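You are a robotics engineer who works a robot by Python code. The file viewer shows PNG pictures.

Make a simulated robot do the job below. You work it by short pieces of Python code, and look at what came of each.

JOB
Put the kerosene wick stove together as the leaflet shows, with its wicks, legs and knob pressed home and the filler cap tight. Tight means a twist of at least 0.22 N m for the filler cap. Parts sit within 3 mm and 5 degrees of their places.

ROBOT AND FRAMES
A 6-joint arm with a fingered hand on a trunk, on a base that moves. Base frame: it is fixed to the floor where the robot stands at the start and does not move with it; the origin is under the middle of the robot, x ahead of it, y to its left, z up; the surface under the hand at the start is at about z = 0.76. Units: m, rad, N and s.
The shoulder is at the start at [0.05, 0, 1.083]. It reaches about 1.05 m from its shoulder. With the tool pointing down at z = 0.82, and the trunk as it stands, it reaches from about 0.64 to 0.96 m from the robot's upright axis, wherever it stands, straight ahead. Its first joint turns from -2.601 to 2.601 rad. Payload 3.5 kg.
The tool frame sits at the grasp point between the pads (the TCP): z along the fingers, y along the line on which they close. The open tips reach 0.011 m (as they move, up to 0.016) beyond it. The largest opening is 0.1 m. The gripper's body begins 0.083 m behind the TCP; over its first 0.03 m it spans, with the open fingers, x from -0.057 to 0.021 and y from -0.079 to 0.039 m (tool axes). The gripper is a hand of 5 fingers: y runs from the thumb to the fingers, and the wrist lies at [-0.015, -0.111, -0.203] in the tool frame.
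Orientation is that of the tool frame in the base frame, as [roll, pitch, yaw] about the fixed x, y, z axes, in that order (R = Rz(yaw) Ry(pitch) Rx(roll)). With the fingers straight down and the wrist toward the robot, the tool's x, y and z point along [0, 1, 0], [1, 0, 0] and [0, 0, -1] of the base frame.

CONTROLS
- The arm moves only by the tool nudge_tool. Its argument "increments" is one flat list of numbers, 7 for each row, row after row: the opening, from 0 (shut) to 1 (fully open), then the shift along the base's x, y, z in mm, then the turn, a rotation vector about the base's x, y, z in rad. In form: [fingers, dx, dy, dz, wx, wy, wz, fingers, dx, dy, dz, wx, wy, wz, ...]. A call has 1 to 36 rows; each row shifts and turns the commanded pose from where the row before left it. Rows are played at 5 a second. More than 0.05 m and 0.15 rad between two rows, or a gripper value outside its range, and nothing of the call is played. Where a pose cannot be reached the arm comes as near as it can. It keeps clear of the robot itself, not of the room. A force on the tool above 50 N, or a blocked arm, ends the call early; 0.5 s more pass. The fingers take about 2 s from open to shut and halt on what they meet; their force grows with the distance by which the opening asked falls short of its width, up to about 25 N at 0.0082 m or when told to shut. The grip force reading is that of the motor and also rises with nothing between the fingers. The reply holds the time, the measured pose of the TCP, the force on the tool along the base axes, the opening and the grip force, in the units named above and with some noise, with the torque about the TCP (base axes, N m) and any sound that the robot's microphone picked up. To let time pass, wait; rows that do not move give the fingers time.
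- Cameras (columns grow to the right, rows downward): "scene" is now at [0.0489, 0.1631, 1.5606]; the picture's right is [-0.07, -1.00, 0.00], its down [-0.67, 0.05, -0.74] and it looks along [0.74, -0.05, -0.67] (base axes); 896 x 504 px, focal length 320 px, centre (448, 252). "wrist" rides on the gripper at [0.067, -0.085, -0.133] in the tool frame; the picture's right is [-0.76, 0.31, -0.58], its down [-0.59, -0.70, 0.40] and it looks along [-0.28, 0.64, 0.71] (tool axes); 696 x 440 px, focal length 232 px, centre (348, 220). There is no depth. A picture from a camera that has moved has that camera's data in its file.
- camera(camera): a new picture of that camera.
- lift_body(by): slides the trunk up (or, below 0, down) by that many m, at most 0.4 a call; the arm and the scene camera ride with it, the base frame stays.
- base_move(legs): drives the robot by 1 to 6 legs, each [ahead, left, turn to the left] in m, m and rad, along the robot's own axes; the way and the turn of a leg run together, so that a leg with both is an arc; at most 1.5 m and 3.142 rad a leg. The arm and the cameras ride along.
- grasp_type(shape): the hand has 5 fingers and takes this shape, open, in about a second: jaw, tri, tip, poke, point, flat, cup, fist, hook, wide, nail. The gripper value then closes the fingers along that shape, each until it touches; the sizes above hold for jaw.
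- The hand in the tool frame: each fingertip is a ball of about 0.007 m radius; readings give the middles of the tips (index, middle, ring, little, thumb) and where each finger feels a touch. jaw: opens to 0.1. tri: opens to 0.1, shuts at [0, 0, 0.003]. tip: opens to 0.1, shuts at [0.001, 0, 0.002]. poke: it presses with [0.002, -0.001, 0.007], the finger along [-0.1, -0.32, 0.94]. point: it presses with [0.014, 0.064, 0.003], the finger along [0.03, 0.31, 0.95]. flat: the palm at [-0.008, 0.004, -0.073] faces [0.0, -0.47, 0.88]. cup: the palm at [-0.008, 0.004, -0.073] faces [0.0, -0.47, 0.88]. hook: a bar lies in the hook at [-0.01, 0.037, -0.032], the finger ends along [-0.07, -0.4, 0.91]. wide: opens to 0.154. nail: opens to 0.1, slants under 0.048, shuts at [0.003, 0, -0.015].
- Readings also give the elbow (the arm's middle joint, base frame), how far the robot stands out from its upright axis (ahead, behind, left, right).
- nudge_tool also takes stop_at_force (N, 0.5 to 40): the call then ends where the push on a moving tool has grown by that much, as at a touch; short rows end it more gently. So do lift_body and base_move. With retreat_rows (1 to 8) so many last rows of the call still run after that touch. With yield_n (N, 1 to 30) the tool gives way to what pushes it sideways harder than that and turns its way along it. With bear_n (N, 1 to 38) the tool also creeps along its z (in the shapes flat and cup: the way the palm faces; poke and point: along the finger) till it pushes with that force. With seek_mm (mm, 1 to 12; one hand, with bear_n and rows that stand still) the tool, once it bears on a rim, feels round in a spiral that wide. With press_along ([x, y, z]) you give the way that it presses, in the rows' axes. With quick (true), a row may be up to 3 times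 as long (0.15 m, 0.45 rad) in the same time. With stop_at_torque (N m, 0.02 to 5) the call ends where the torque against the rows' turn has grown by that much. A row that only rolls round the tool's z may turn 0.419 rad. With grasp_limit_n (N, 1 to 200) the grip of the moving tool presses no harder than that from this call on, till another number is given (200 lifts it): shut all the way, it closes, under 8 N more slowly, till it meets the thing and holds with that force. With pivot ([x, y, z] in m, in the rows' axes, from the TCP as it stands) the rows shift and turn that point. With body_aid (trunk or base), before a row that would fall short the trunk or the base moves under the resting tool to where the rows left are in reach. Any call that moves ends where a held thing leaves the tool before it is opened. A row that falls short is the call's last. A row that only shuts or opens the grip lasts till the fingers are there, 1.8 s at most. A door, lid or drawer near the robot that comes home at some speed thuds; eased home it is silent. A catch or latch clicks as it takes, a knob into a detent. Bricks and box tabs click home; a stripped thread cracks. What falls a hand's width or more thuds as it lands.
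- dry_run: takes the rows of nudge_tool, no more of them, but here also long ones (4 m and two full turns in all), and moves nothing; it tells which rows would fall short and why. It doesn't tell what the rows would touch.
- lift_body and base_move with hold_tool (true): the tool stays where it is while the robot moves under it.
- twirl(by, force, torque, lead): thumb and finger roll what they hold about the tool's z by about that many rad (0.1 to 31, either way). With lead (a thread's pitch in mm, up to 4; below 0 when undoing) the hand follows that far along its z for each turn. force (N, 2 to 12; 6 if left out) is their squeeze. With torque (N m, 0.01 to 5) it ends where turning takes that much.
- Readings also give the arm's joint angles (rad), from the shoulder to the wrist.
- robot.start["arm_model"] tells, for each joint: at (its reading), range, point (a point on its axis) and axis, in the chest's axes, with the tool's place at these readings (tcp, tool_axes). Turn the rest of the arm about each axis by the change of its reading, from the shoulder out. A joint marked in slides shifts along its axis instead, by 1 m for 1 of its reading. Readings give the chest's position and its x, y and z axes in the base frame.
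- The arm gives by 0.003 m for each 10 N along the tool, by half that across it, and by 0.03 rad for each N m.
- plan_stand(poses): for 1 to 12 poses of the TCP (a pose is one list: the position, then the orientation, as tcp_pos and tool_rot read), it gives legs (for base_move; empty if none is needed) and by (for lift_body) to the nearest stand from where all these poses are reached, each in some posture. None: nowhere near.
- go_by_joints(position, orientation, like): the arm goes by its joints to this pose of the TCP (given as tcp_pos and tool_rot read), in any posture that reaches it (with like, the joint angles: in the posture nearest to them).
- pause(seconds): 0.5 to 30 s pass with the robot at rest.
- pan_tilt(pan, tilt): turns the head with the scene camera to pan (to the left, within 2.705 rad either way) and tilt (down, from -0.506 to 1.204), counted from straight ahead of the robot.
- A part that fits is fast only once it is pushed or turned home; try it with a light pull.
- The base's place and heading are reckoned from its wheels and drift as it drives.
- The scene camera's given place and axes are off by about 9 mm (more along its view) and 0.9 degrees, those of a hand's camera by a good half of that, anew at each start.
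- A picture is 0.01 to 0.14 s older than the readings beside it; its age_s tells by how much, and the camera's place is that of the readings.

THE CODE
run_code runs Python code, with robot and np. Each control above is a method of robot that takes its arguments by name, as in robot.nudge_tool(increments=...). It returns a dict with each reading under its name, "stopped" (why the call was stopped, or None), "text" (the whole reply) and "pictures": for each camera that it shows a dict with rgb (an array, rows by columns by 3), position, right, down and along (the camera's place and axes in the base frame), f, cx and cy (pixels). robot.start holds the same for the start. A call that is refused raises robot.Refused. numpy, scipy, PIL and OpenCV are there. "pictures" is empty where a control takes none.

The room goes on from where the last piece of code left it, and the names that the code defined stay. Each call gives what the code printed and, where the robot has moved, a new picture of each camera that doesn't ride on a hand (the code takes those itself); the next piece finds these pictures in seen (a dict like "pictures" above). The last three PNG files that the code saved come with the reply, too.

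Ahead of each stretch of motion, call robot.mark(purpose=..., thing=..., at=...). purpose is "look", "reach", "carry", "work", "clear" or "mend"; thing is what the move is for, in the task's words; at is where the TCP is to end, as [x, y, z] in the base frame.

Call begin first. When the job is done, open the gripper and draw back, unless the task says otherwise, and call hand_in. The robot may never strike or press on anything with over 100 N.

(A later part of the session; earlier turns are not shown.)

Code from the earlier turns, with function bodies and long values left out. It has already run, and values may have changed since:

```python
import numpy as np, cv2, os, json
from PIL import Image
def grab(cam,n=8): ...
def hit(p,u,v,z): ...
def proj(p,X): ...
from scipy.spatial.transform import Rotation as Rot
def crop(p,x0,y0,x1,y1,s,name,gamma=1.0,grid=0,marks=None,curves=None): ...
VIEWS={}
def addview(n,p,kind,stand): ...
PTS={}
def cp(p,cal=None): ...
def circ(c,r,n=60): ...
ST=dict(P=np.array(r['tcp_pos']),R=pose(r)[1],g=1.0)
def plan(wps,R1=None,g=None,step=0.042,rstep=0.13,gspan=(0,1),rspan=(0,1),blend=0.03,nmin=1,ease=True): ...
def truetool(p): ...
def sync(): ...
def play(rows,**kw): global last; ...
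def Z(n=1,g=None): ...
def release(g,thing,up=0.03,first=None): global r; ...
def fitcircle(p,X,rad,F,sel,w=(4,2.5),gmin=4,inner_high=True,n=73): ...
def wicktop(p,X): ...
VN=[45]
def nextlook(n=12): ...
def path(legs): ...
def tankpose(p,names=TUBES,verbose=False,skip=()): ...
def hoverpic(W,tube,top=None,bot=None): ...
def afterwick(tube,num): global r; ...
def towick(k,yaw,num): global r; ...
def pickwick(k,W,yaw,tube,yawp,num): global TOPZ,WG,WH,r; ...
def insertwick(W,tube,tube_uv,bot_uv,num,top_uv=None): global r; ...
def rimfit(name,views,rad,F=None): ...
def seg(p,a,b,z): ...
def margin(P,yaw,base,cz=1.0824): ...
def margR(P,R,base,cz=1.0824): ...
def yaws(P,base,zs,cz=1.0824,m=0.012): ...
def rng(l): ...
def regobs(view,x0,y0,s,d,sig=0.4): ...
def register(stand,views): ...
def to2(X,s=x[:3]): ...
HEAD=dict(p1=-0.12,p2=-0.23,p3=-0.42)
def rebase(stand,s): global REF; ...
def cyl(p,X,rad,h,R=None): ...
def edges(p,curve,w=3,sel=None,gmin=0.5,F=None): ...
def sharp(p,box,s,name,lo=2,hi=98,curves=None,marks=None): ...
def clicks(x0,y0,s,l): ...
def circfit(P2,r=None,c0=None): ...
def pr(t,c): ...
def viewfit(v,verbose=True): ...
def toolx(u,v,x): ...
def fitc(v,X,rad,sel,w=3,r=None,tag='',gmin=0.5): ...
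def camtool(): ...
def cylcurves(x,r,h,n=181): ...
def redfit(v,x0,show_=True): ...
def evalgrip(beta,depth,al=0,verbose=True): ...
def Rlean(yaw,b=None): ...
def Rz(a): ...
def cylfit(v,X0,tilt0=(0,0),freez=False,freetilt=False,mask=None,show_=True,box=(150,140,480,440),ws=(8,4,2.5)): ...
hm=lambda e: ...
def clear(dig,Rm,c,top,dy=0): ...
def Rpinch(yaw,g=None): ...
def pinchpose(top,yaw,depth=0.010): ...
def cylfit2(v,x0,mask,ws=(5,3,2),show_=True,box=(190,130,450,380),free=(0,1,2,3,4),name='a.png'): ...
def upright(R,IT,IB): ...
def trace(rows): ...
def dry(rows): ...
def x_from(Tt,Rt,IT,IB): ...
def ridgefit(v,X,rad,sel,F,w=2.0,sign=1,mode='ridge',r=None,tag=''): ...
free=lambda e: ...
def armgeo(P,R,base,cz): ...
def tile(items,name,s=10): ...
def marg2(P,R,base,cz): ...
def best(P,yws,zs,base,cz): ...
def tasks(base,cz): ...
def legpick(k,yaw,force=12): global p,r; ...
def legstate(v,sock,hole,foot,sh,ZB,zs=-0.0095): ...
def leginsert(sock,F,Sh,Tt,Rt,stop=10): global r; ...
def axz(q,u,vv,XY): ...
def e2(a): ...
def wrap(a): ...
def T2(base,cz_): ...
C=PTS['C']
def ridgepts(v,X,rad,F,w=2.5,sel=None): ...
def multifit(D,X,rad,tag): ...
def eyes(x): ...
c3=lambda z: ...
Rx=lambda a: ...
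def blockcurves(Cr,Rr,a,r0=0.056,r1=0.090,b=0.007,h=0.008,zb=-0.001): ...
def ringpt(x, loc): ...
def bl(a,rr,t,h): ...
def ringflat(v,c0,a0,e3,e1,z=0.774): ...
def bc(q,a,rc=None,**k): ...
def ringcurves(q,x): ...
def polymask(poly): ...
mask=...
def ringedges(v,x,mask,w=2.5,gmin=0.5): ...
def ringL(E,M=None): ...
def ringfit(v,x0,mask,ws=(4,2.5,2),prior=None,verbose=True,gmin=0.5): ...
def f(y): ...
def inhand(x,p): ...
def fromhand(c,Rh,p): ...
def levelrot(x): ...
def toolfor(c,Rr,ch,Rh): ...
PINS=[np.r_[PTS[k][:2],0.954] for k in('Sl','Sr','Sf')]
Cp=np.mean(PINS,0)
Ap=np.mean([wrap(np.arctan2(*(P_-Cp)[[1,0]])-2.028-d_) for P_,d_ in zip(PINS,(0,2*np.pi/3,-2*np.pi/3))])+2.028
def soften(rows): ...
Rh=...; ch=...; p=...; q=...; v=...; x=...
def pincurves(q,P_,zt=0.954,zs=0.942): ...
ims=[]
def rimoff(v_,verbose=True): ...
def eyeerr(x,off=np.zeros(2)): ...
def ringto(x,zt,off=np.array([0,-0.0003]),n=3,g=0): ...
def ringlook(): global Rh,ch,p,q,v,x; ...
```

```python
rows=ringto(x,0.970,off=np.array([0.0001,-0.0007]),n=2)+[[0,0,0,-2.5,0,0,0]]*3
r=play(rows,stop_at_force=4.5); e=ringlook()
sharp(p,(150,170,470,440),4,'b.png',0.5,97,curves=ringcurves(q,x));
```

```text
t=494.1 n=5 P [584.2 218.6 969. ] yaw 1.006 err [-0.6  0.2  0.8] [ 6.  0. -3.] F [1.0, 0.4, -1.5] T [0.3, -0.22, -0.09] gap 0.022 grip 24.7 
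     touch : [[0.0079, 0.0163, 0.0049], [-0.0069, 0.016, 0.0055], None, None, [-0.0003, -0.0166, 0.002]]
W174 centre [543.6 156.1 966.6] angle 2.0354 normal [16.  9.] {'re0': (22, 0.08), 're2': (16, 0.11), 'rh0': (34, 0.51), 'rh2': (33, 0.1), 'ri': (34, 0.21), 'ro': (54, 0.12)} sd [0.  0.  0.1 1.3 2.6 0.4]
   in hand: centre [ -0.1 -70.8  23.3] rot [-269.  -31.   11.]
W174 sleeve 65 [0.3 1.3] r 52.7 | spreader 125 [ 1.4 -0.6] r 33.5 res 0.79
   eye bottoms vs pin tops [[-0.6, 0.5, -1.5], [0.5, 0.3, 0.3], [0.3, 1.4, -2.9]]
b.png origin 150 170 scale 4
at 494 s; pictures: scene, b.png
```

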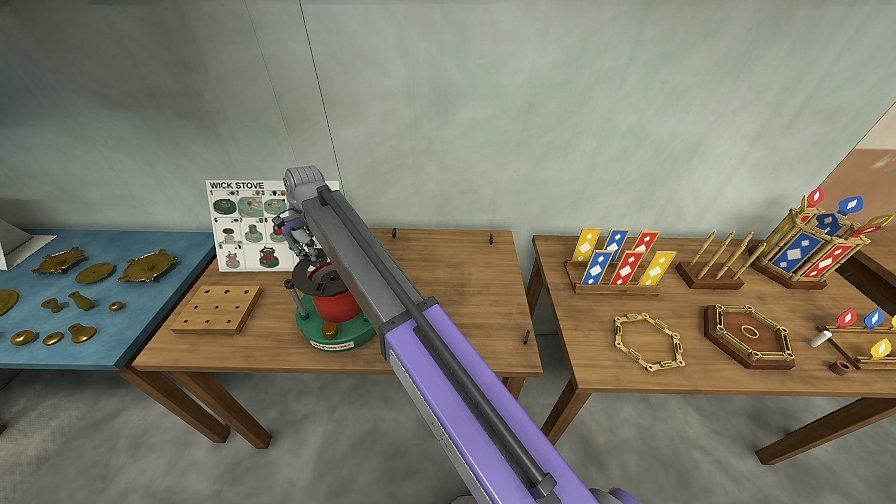

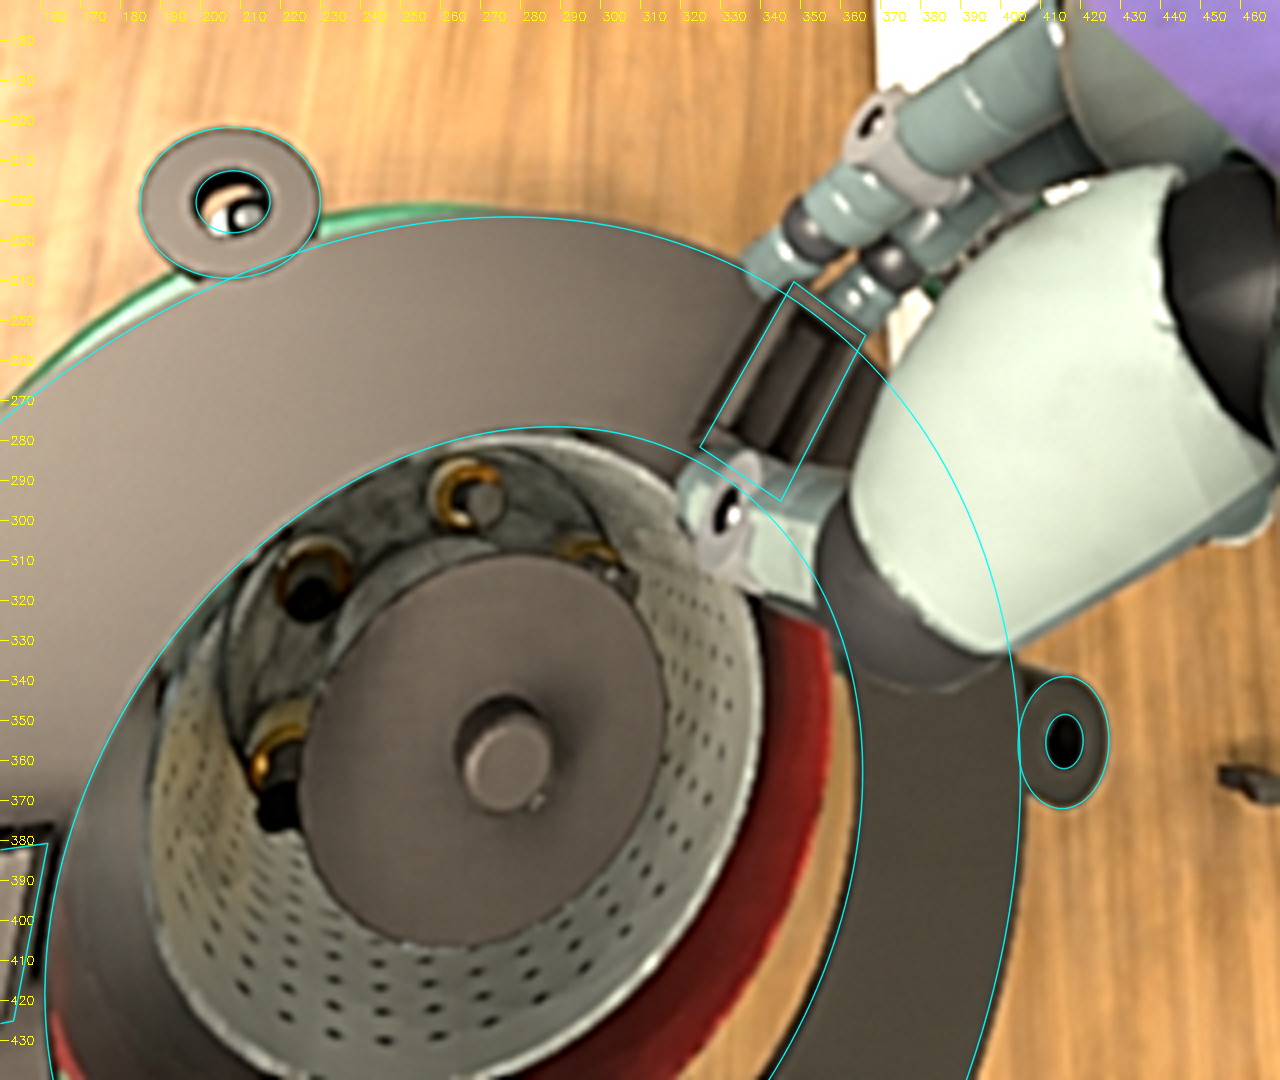

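```python
bot=proj(q,np.array([ringpt(x,0.1*e2(0)+0.0046*e2(a)+[0,0,-0.013]) for a in np.linspace(0,6.283,40)]))
sharp(p,(190,205,230,240),24,'b.png',0.5,99.5,curves=[bot]+pincurves(q,PINS[0]));
a=crop(p,190,205,230,240,24,'a.png',0.7,10)
ps=grab('scene',12); ps['kind']='scene'; ps['stand']=3; ps['off']=VIEWS['SI']['off']; sharp(ps,(275,255,335,315),14,'c.png',0.5,99.5)
print(r['ft_force'],r['wrist_torque'])
```

```text
b.png origin 190 205 scale 24
a.png origin 190 205 scale 24
c.png origin 275 255 scale 14
[1.0, 0.4, -1.5] [0.3, -0.22, -0.09]
at 494 s; pictures: b.png, a.png, c.png
```

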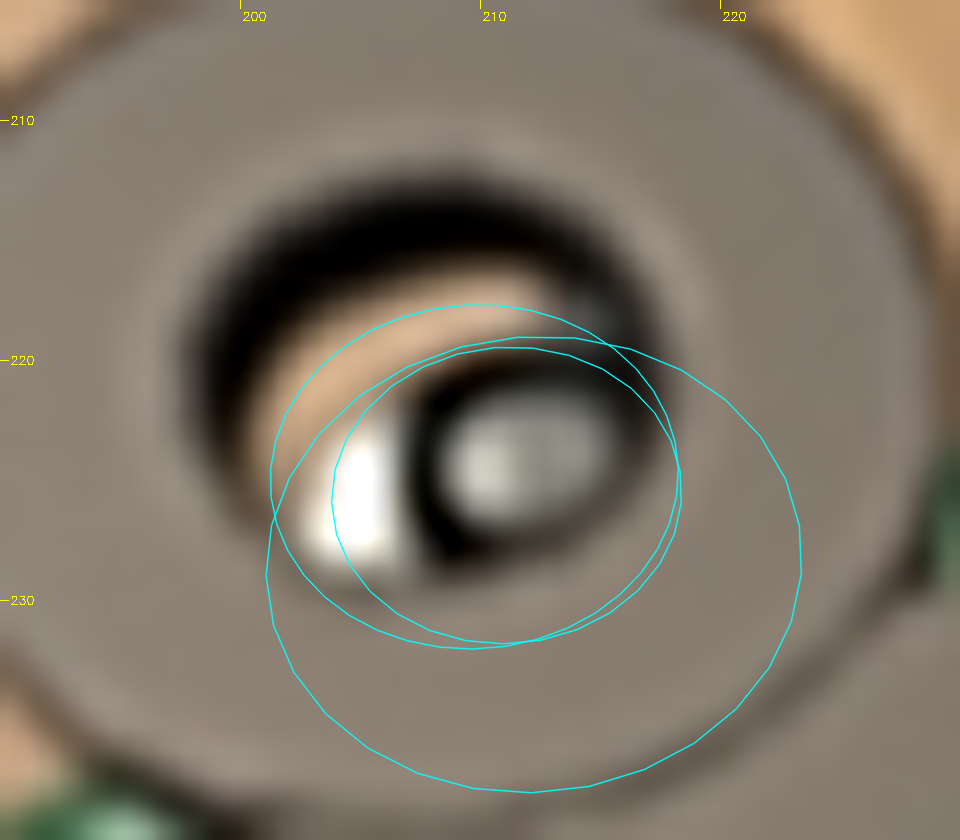

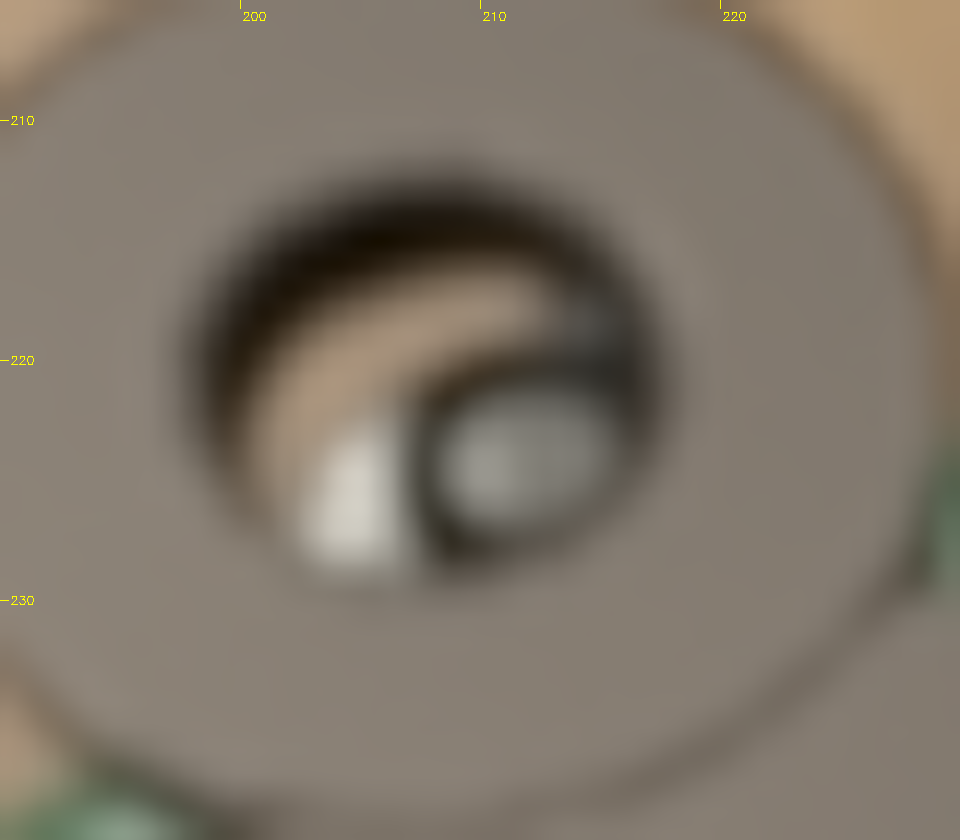

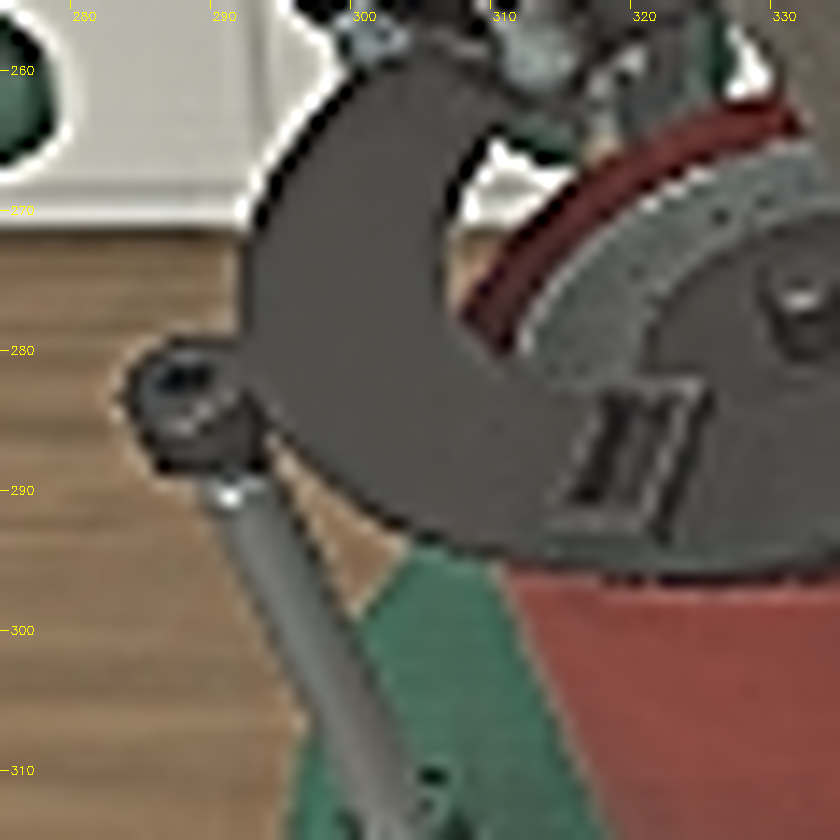

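```python
Tt,Rt=truetool(p); w=np.array([0.009,-0.016,0])*0.6+[0,0,-0.005]; cpiv=x[:3]-Tt; d=np.array([1.2,-0.8,0])-np.cross(w,cpiv)*1000; print(d)
rows=[[0,*(d+[0,0,0.5]),*w]]+[[0,0,0,-2,0,0,0]]*4
r=play(rows,stop_at_force=5); e=ringlook()
sharp(p,(190,205,230,240),20,'b.png',0.5,99.5);
```

```text
[ 1.48922496 -1.01635473  0.72776403]
t=495.8 n=5 P [584.9 216.8 964.8] yaw 1.002 err [-1.5 -0.6  3.4] [-2.  7.  0.] F [1.2, 1.8, -3.0] T [0.29, -0.2, -0.09] gap 0.022 grip 25.1 STOP stopped in row 5: the force on the tool changed by as much as was asked; the commanded pose now lies on the row's line, as far along as the tool got
     touch : [[0.0081, 0.0171, 0.005], [-0.0069, 0.0169, 0.005], None, None, [-0.0012, -0.0181, 0.0019]]
     stopped in row 5 : the force on the tool changed by as much as was asked; the commanded pose now lies on the row's line, as far along as the tool got
W175 centre [543.2 153.1 961.4] angle 2.0206 normal [ -1. -88.] {'re0': (22, 0.39), 're2': (10, 0.99), 'rh0': (32, 0.28), 'rh2': (24, 0.37), 'ri': (45, 0.94), 'ro': (55, 0.42)} sd [0.1 0.  0.2 2.1 4.7 0.8]
   in hand: centre [ -0.1 -72.   24.6] rot [-360.   14.   17.]
W175 sleeve 58 [0.3 1. ] r 52.7 | spreader 117 [ 1.6 -0.6] r 33.6 res 0.79
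   eye bottoms vs pin tops [[0.7, -0.9, 1.4], [-0.9, -0.2, -13.9], [0.1, -1.9, -7.1]]
b.png origin 190 205 scale 20
at 496 s; pictures: scene, b.png
```

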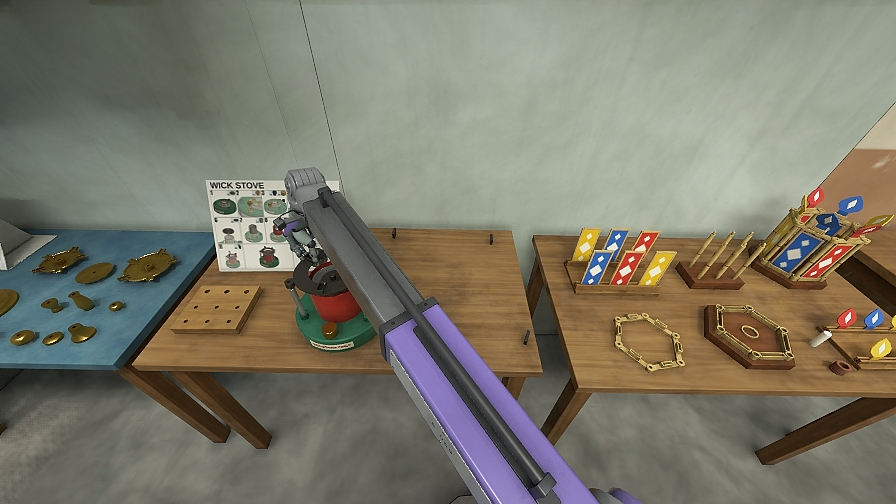

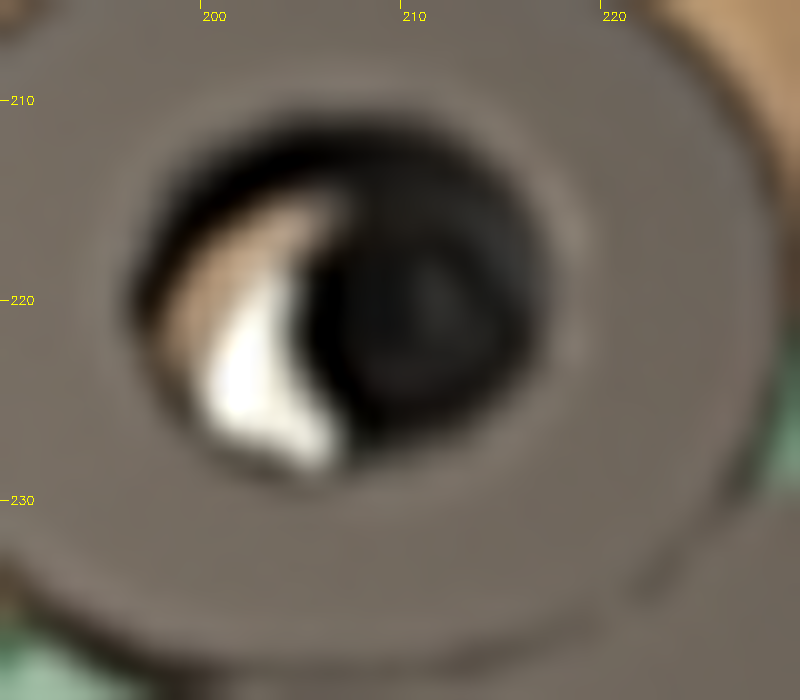

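```python
best_=None
for nx in(-0.02,0.03,0.08):
    for ny in(-0.12,-0.07,-0.03):
        x0=np.r_[0.5435,0.155,0.961,(Rot.from_rotvec([-ny,nx,0])*Rot.from_rotvec([0,0,Ap])).as_rotvec()]
        xx,E=ringfit(v,x0,mask,ws=(8,5,3,2),gmin=0.3,verbose=False)
        res=((proj(q,xx[:3]+ringL(E)@Rot.from_rotvec(xx[3:]).as_matrix().T)-np.array([e_[2] for e_ in E]))*np.array([e_[3] for e_ in E])).sum(1); sc=(np.abs(res)<0.4).sum()
        if best_ is None or sc>best_[0]: best_=(sc,xx)
x,E=ringfit(v,best_[1],mask,ws=(2,),gmin=0.3); ch,Rh=inhand(x,p); eyeerr(x,np.array([0,-0.0003]))
sharp(p,(130,170,470,440),4,'b.png',0.5,97,curves=ringcurves(q,x))
ps=grab('scene',12); ps['kind']='scene'; ps['stand']=3; ps['off']=VIEWS['SI']['off']; sharp(ps,(275,235,375,315),10,'a.png',0.5,99.5,curves=ringcurves(cp(ps),x));
```

```text
W175 centre [544.9 154.3 963. ] angle 2.0393 normal [ 75. -10.] {'re0': (21, 0.11), 're2': (14, 0.06), 'rh0': (33, 0.31), 'ri': (44, 0.19), 'ro': (58, 0.1)} sd [0.  0.  0.1 1.2 3.  0.5]
   in hand: centre [ -0.8 -70.7  22.6] rot [-253.   31.   -6.]
   eye bottoms vs pin tops [[-0.4, -1.4, -0.7], [1.6, -1.6, -1.7], [0.6, 0.4, -12.6]]
b.png origin 130 170 scale 4
a.png origin 275 235 scale 10
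at 496 s; pictures: b.png, a.png
```

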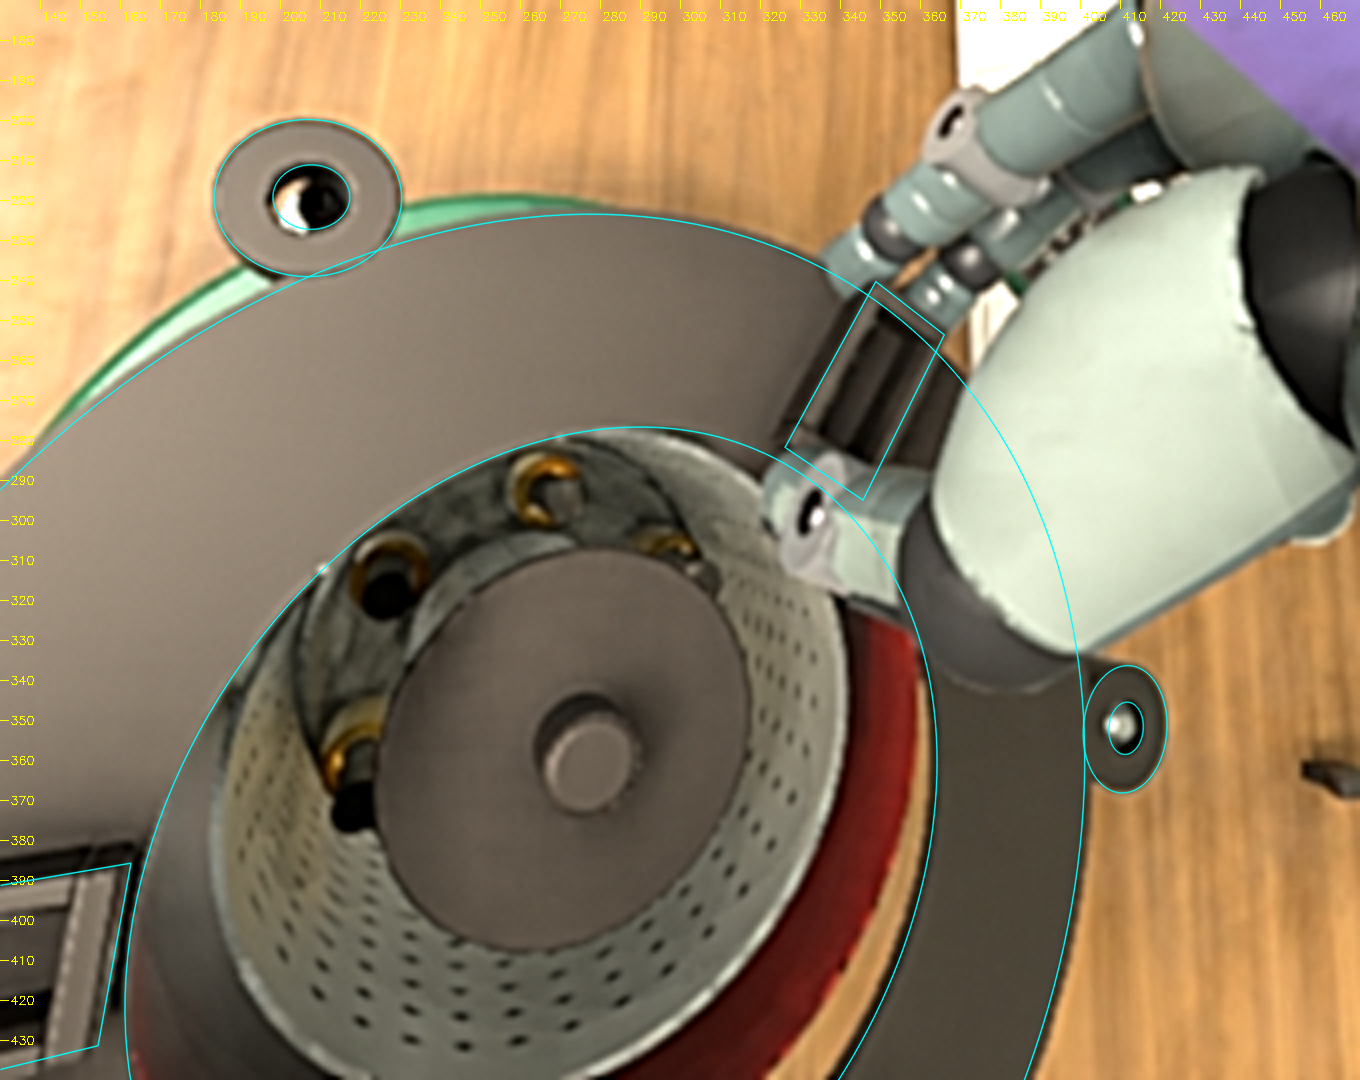

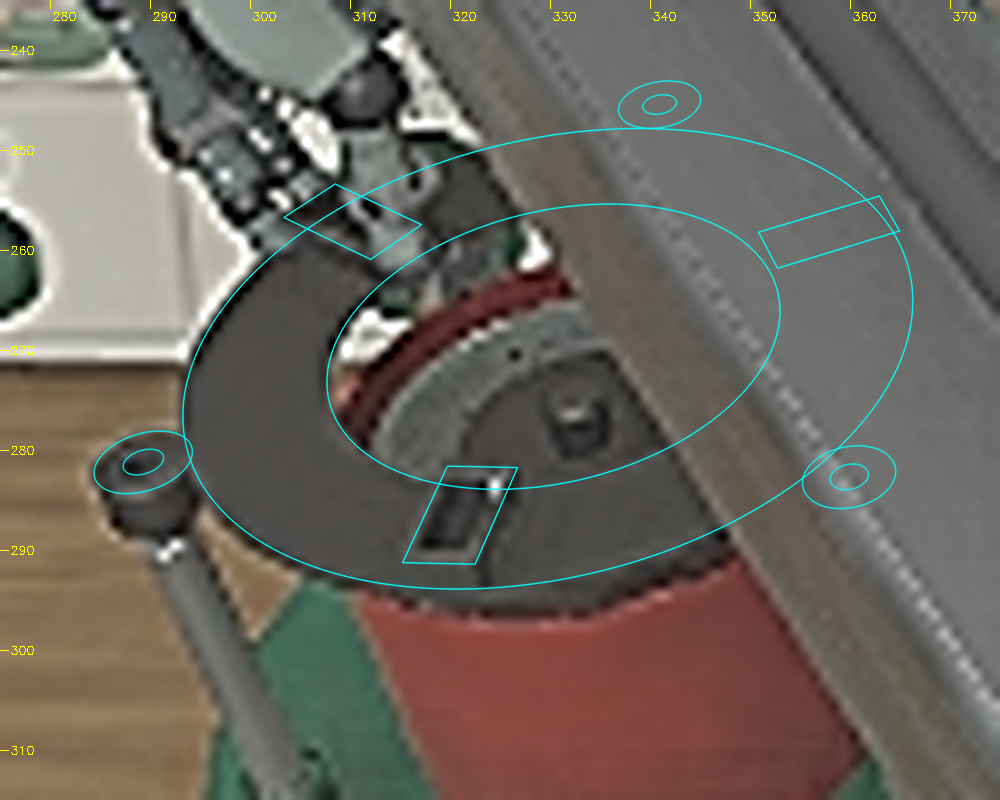

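```python
def ringlook2():
    global p,v,q,x,ch,Rh
    p=nextlook(); v='W%d'%VN[0]; q=cp(p); cands=[fromhand(ch,Rh,p),np.r_[Cp[:2],0.9555,0,0,Ap],np.r_[Cp[:2],0.960,(Rot.from_rotvec([0.05,0.02,0])*Rot.from_rotvec([0,0,Ap])).as_rotvec()],np.r_[Cp[:2],0.960,(Rot.from_rotvec([-0.05,0.04,0])*Rot.from_rotvec([0,0,Ap])).as_rotvec()]]
    b=None
    for x0 in cands:
        xx,E=ringfit(v,x0,mask,ws=(8,5,3,2),gmin=0.3,verbose=False)
        res=((proj(q,xx[:3]+ringL(E)@Rot.from_rotvec(xx[3:]).as_matrix().T)-np.array([e_[2] for e_ in E]))*np.array([e_[3] for e_ in E])).sum(1); sc=(np.abs(res)<0.4).sum()
        if b is None or sc>b[0]: b=(sc,xx)
    x,E=ringfit(v,b[1],mask,ws=(2,),gmin=0.3); ch,Rh=inhand(x,p); return eyeerr(x,np.array([0,-0.0003]))
Tt,Rt=truetool(p); w=np.array([0,0,-0.02]); d=np.cross(w,Tt-PINS[2])*1000; d[2]=0; print(d)
rows=[[0,*(d/2),*(w/2)]]*2+[[0,0,0,-1.5,0,0,0]]*2
r=play(rows,stop_at_force=8); e=ringlook2()
sharp(p,(130,170,470,440),4,'b.png',0.5,97,curves=ringcurves(q,x)); sharp(p,(190,205,230,240),16,'a.png',0.5,99.5);
```

```text
[1.35603017 1.15974473 0.        ]
t=497.0 n=4 P [586.9 217.  960.8] yaw 0.986 err [ 0.6 -0.9 -1. ] [ 2. -7.  5.] F [-1.5, -0.2, -4.7] T [0.32, -0.17, 0.0] gap 0.022 grip 23.8 
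     touch : [[0.0078, 0.0158, 0.0045], [-0.0079, 0.0157, 0.0042], None, None, [0.0009, -0.0174, 0.0021]]
W176 centre [545.2 155.4 957.5] angle 2.0246 normal [30. -8.] {'re0': (22, 0.1), 're2': (15, 0.09), 'rh0': (29, 0.29), 'rh2': (5, 0.29), 'ri': (38, 0.35), 'ro': (56, 0.11)} sd [0.  0.  0.1 1.4 2.9 0.5]
   in hand: centre [ -0.1 -70.6  23.7] rot [-270.   -3.   -0.]
   eye bottoms vs pin tops [[1.8, 0.4, -8.5], [1.1, 0.3, -9.4], [1.7, -0.1, -13.5]]
b.png origin 130 170 scale 4
a.png origin 190 205 scale 16
at 497 s; pictures: scene, b.png, a.png
```

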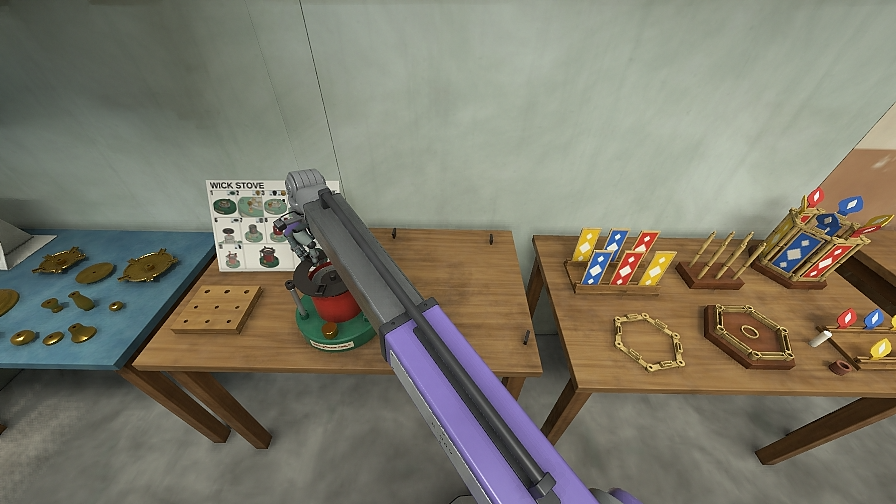

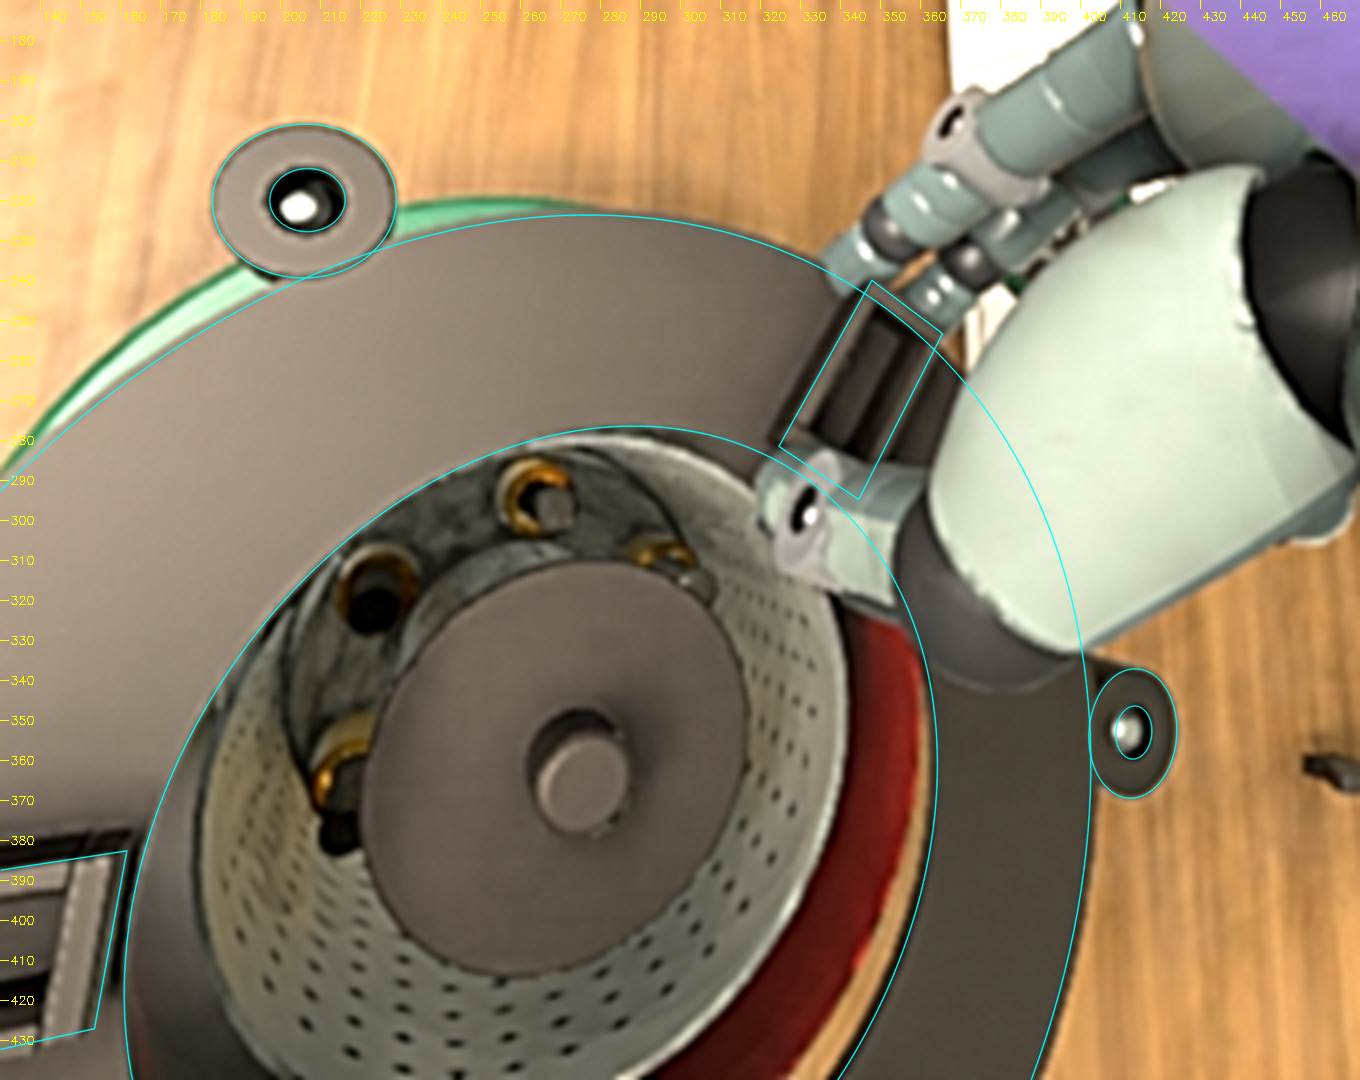

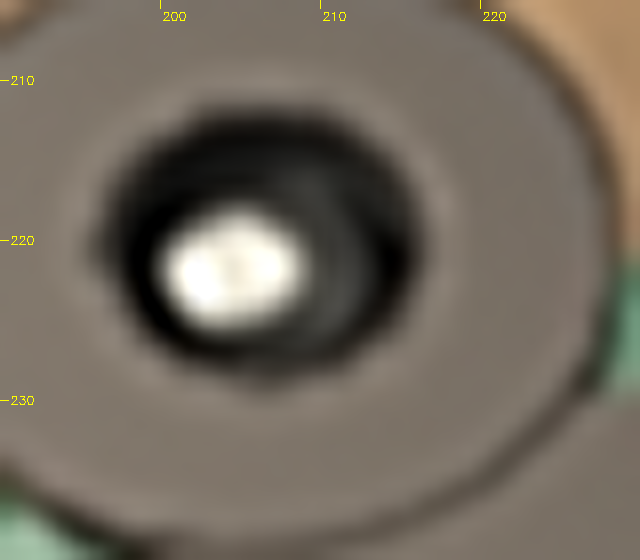

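```python
w=levelrot(x)*1.0+Rt[:,0]*(-0.02)
rows=[[0,-0.3,0,-1.5,*(w/2)]]*2+[[0,0,0,-1.0,0,0,0]]*2
r=play(rows,stop_at_force=8); e=ringlook2()
sharp(p,(130,170,470,440),4,'b.png',0.5,97,curves=ringcurves(q,x));
```

```text
t=498.1 n=4 P [586.7 218.  959.8] yaw 0.974 err [1. 0. 3.] [ 0. -5.  1.] F [0.4, -0.6, 3.0] T [0.19, -0.1, 0.02] gap 0.0222 grip 24.7 
     touch : [[0.0085, 0.016, 0.0053], [-0.0069, 0.0158, 0.0049], None, None, [-0.0001, -0.0179, 0.002]]
W177 centre [545.3 156.2 956.7] angle 2.0241 normal [8. 3.] {'re0': (21, 0.09), 're2': (15, 0.02), 'rh0': (28, 0.39), 'rh2': (7, 0.32), 'ri': (36, 0.2), 'ro': (58, 0.11)} sd [0.  0.  0.1 1.2 2.9 0.5]
   in hand: centre [ -0.5 -71.2  21.5] rot [-245.   -0.   -4.]
   eye bottoms vs pin tops [[2.2, 1.2, -11.2], [1.4, 1.1, -10.6], [2.0, 0.5, -12.0]]
b.png origin 130 170 scale 4
at 498 s; pictures: scene, b.png
```

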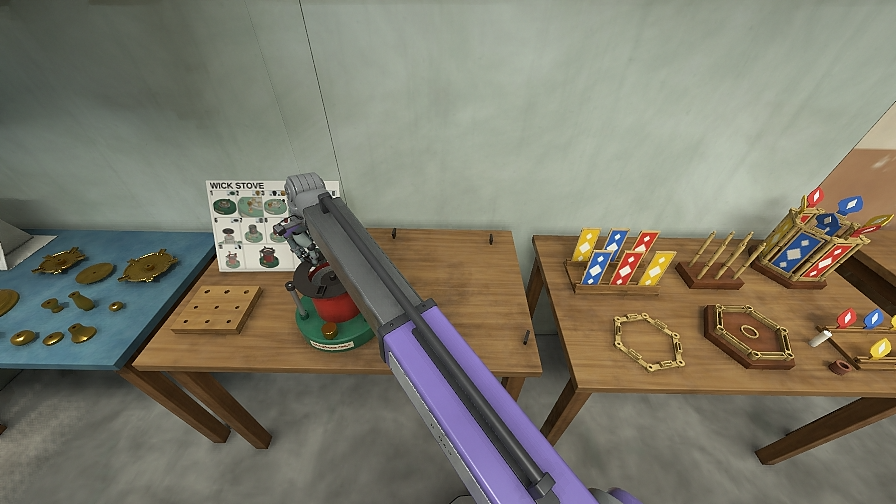

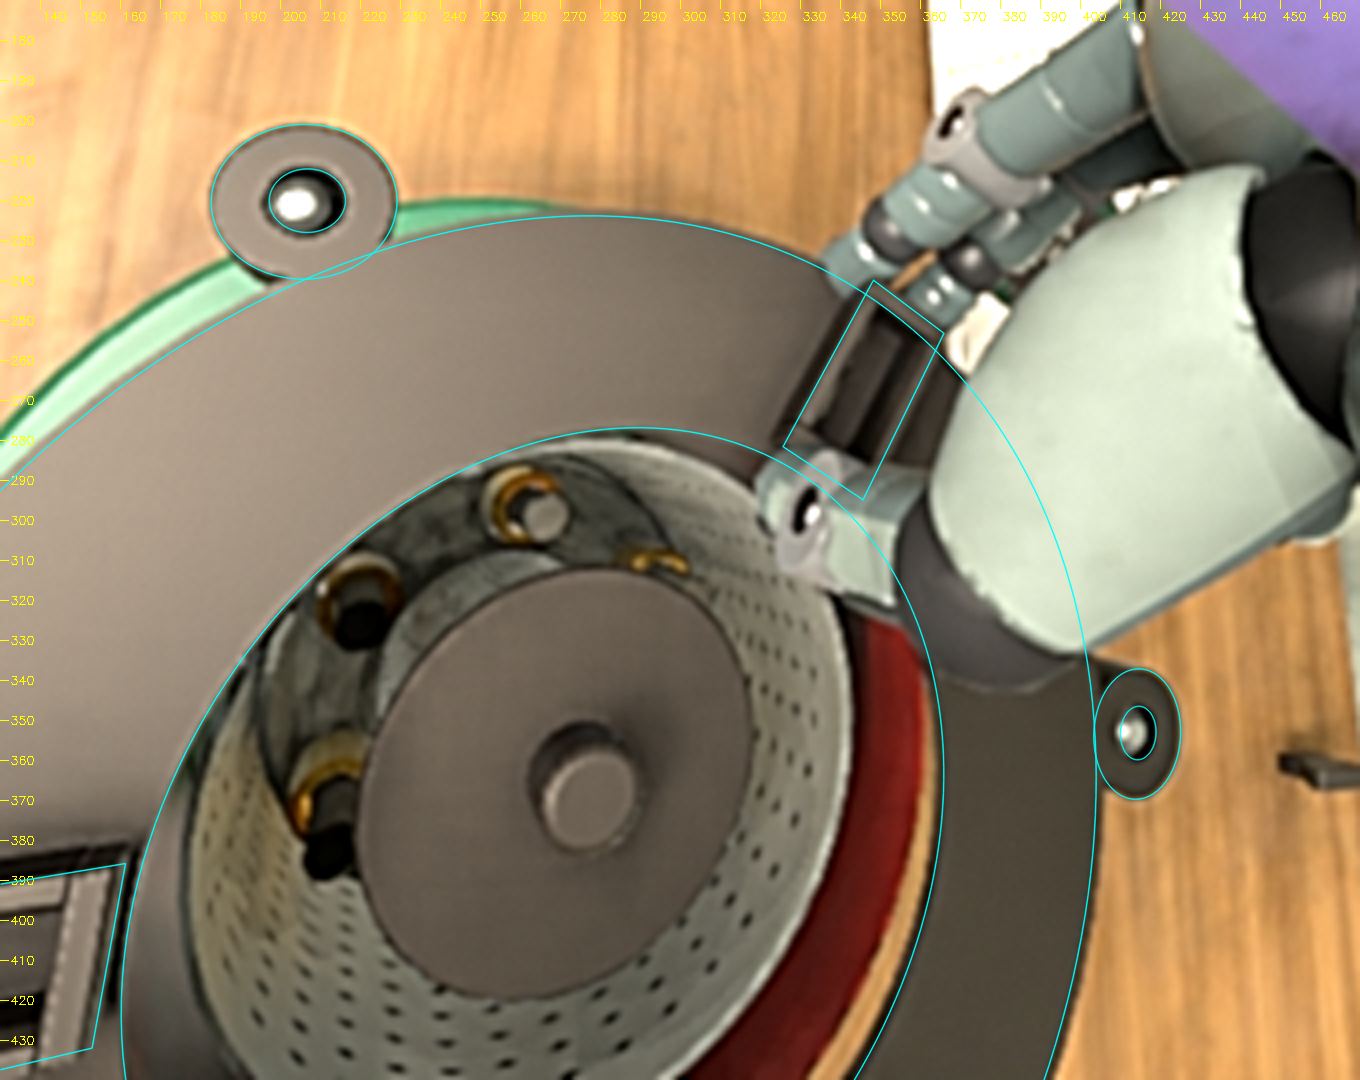

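```python
sync(); P0=ST['P'].copy()
robot.mark(purpose='clear',thing='ring',at=[float(x_) for x_ in P0+[0,0,0.05]])
rows=Z(1,0.44); ST['g']=0.44
r=play(rows+plan([P0+[0,0,0.02],P0+[-0.005,-0.02,0.055]],g=0.46,step=0.02))
p=nextlook(); v='W%d'%VN[0]; q=cp(p)
x,E=ringfit(v,np.r_[Cp[:2],0.9555,0,0,Ap],mask,ws=(5,3,2),gmin=0.3); eyeerr(x); rimoff(v); vRing=v
sharp(p,(130,170,470,440),4,'b.png',0.5,97,curves=ringcurves(q,x))
ps=grab('scene',16); addview('SL',ps,'scene',3); ps['off']=VIEWS['SI']['off']; qs=cp(ps)
sharp(ps,(510,320,545,355),20,'a.png',0.5,99.5,marks=[proj(qs,PTS['p3'])]); print(PTS['p3'],HEAD)
```

```text
t=501.5 n=6 P [ 582.6  197.5 1010.6] yaw 0.977 err [ 0.9 -0.5 -4.1] [5. 1. 2.] F [0.1, 0.2, 0.0] T [0.0, 0.01, 0.03] gap 0.0457 grip 0.1 
W178 centre [536.3 158.  952.8] angle 1.9504 normal [-177.   42.] {'re0': (18, 0.25), 'rh0': (28, 0.62), 'ro': (83, 0.33)} sd [ 0.5  0.3  0.1 11.1 11.9  4.9]
   eye bottoms vs pin tops [[2.6, 4.5, -25.6], [-9.8, 5.7, -22.5], [-6.8, -4.7, 3.2]]
W178 sleeve 89 [-0.   0.5] r 52.5 | spreader 134 [ 2.  -1.3] r 32.9 res 0.72
b.png origin 130 170 scale 4
a.png origin 510 320 scale 20
[ 0.4389541  -0.37411664  0.785     ] {'p1': np.float64(-0.10919261421564708), 'p2': np.float64(-0.21919261421564706), 'p3': np.float64(-0.40919261421564707)}
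at 502 s; pictures: scene, b.png, a.png
```

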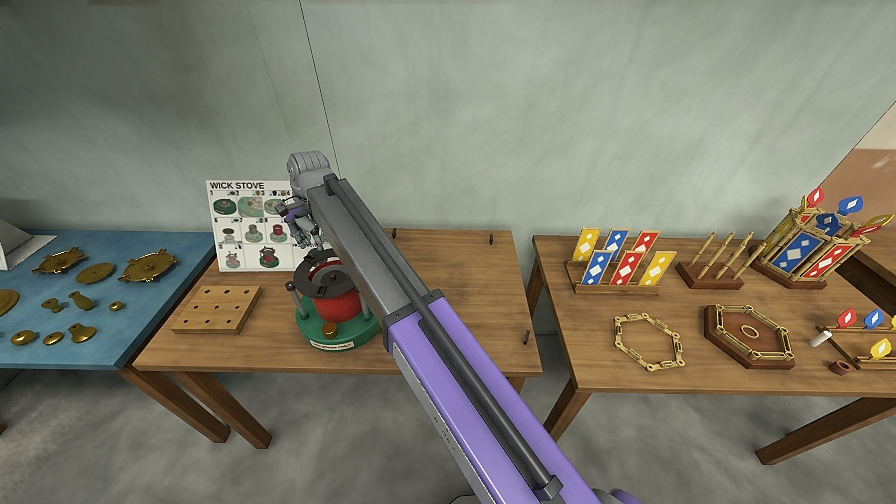

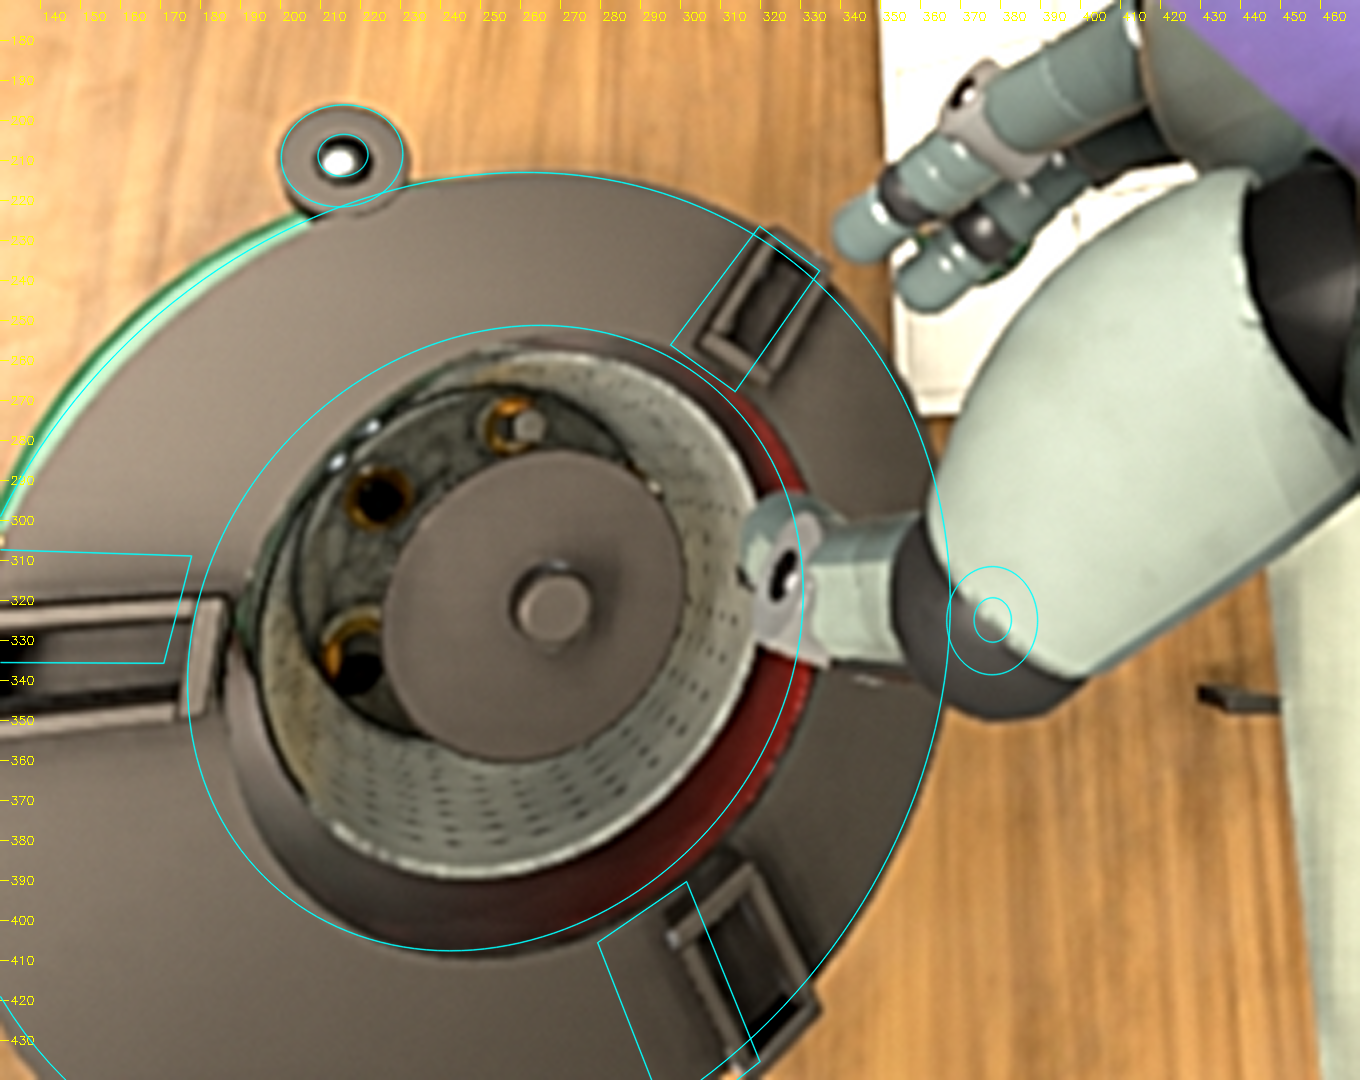

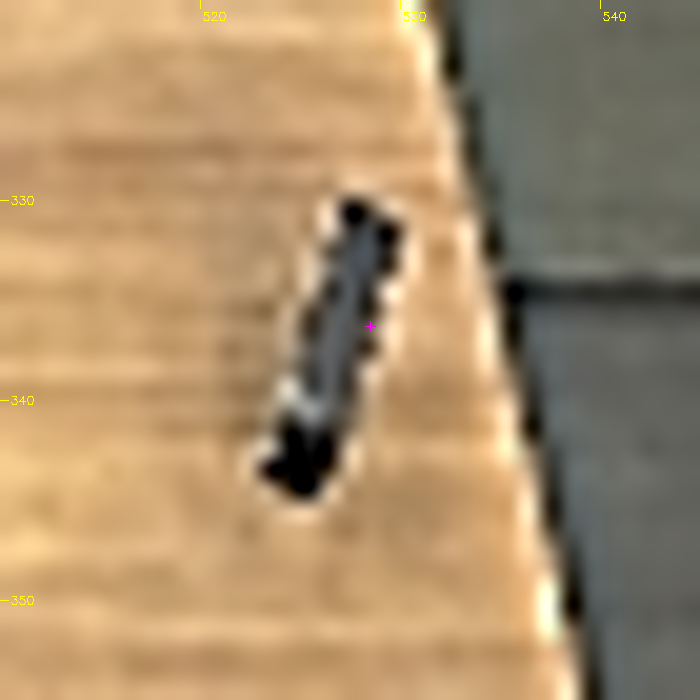

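```python
flat=lambda y:np.r_[y[3:5]/0.0006]
x,E=ringfit(v,np.r_[Cp[:2]+[0.001,0],0.9555,0,0,Ap],mask,ws=(3,2),gmin=0.3,prior=flat); eyeerr(x); XR=x.copy()
sharp(p,(110,170,400,440),4,'b.png',0.5,97,curves=ringcurves(q,x))
sharp(p,(110,305,200,365),12,'a.png',0.5,99)
a=hit(qs,528.5,330.6,0.7875); b=hit(qs,525.5,340.8,0.7875); print(a,b,(a+b)/2,np.linalg.norm(a-b),np.arctan2(*(a-b)[[1,0]]))
PTS['p3']=(a+b)/2; HEAD['p3']=np.arctan2(*(a-b)[[1,0]])
```

```text
W178 centre [544.3 155.7 955.4] angle 2.0240 normal [ 0. -0.] {'re0': (20, 0.31), 'rh0': (23, 0.28), 'ro': (77, 0.09)} sd [0.  0.  0.1 0.7 0.6 0.8]
   eye bottoms vs pin tops [[1.3, 0.4, -12.6], [0.5, 0.3, -12.6], [1.1, -0.3, -12.6]]
b.png origin 110 170 scale 4
a.png origin 110 305 scale 12
[ 0.4558344 -0.3776771  0.7875   ] [ 0.42351039 -0.36164928  0.7875    ] [ 0.4396724  -0.36966319  0.7875    ] 0.03607953180591118 -0.4603212241199416
at 502 s; pictures: b.png, a.png
```

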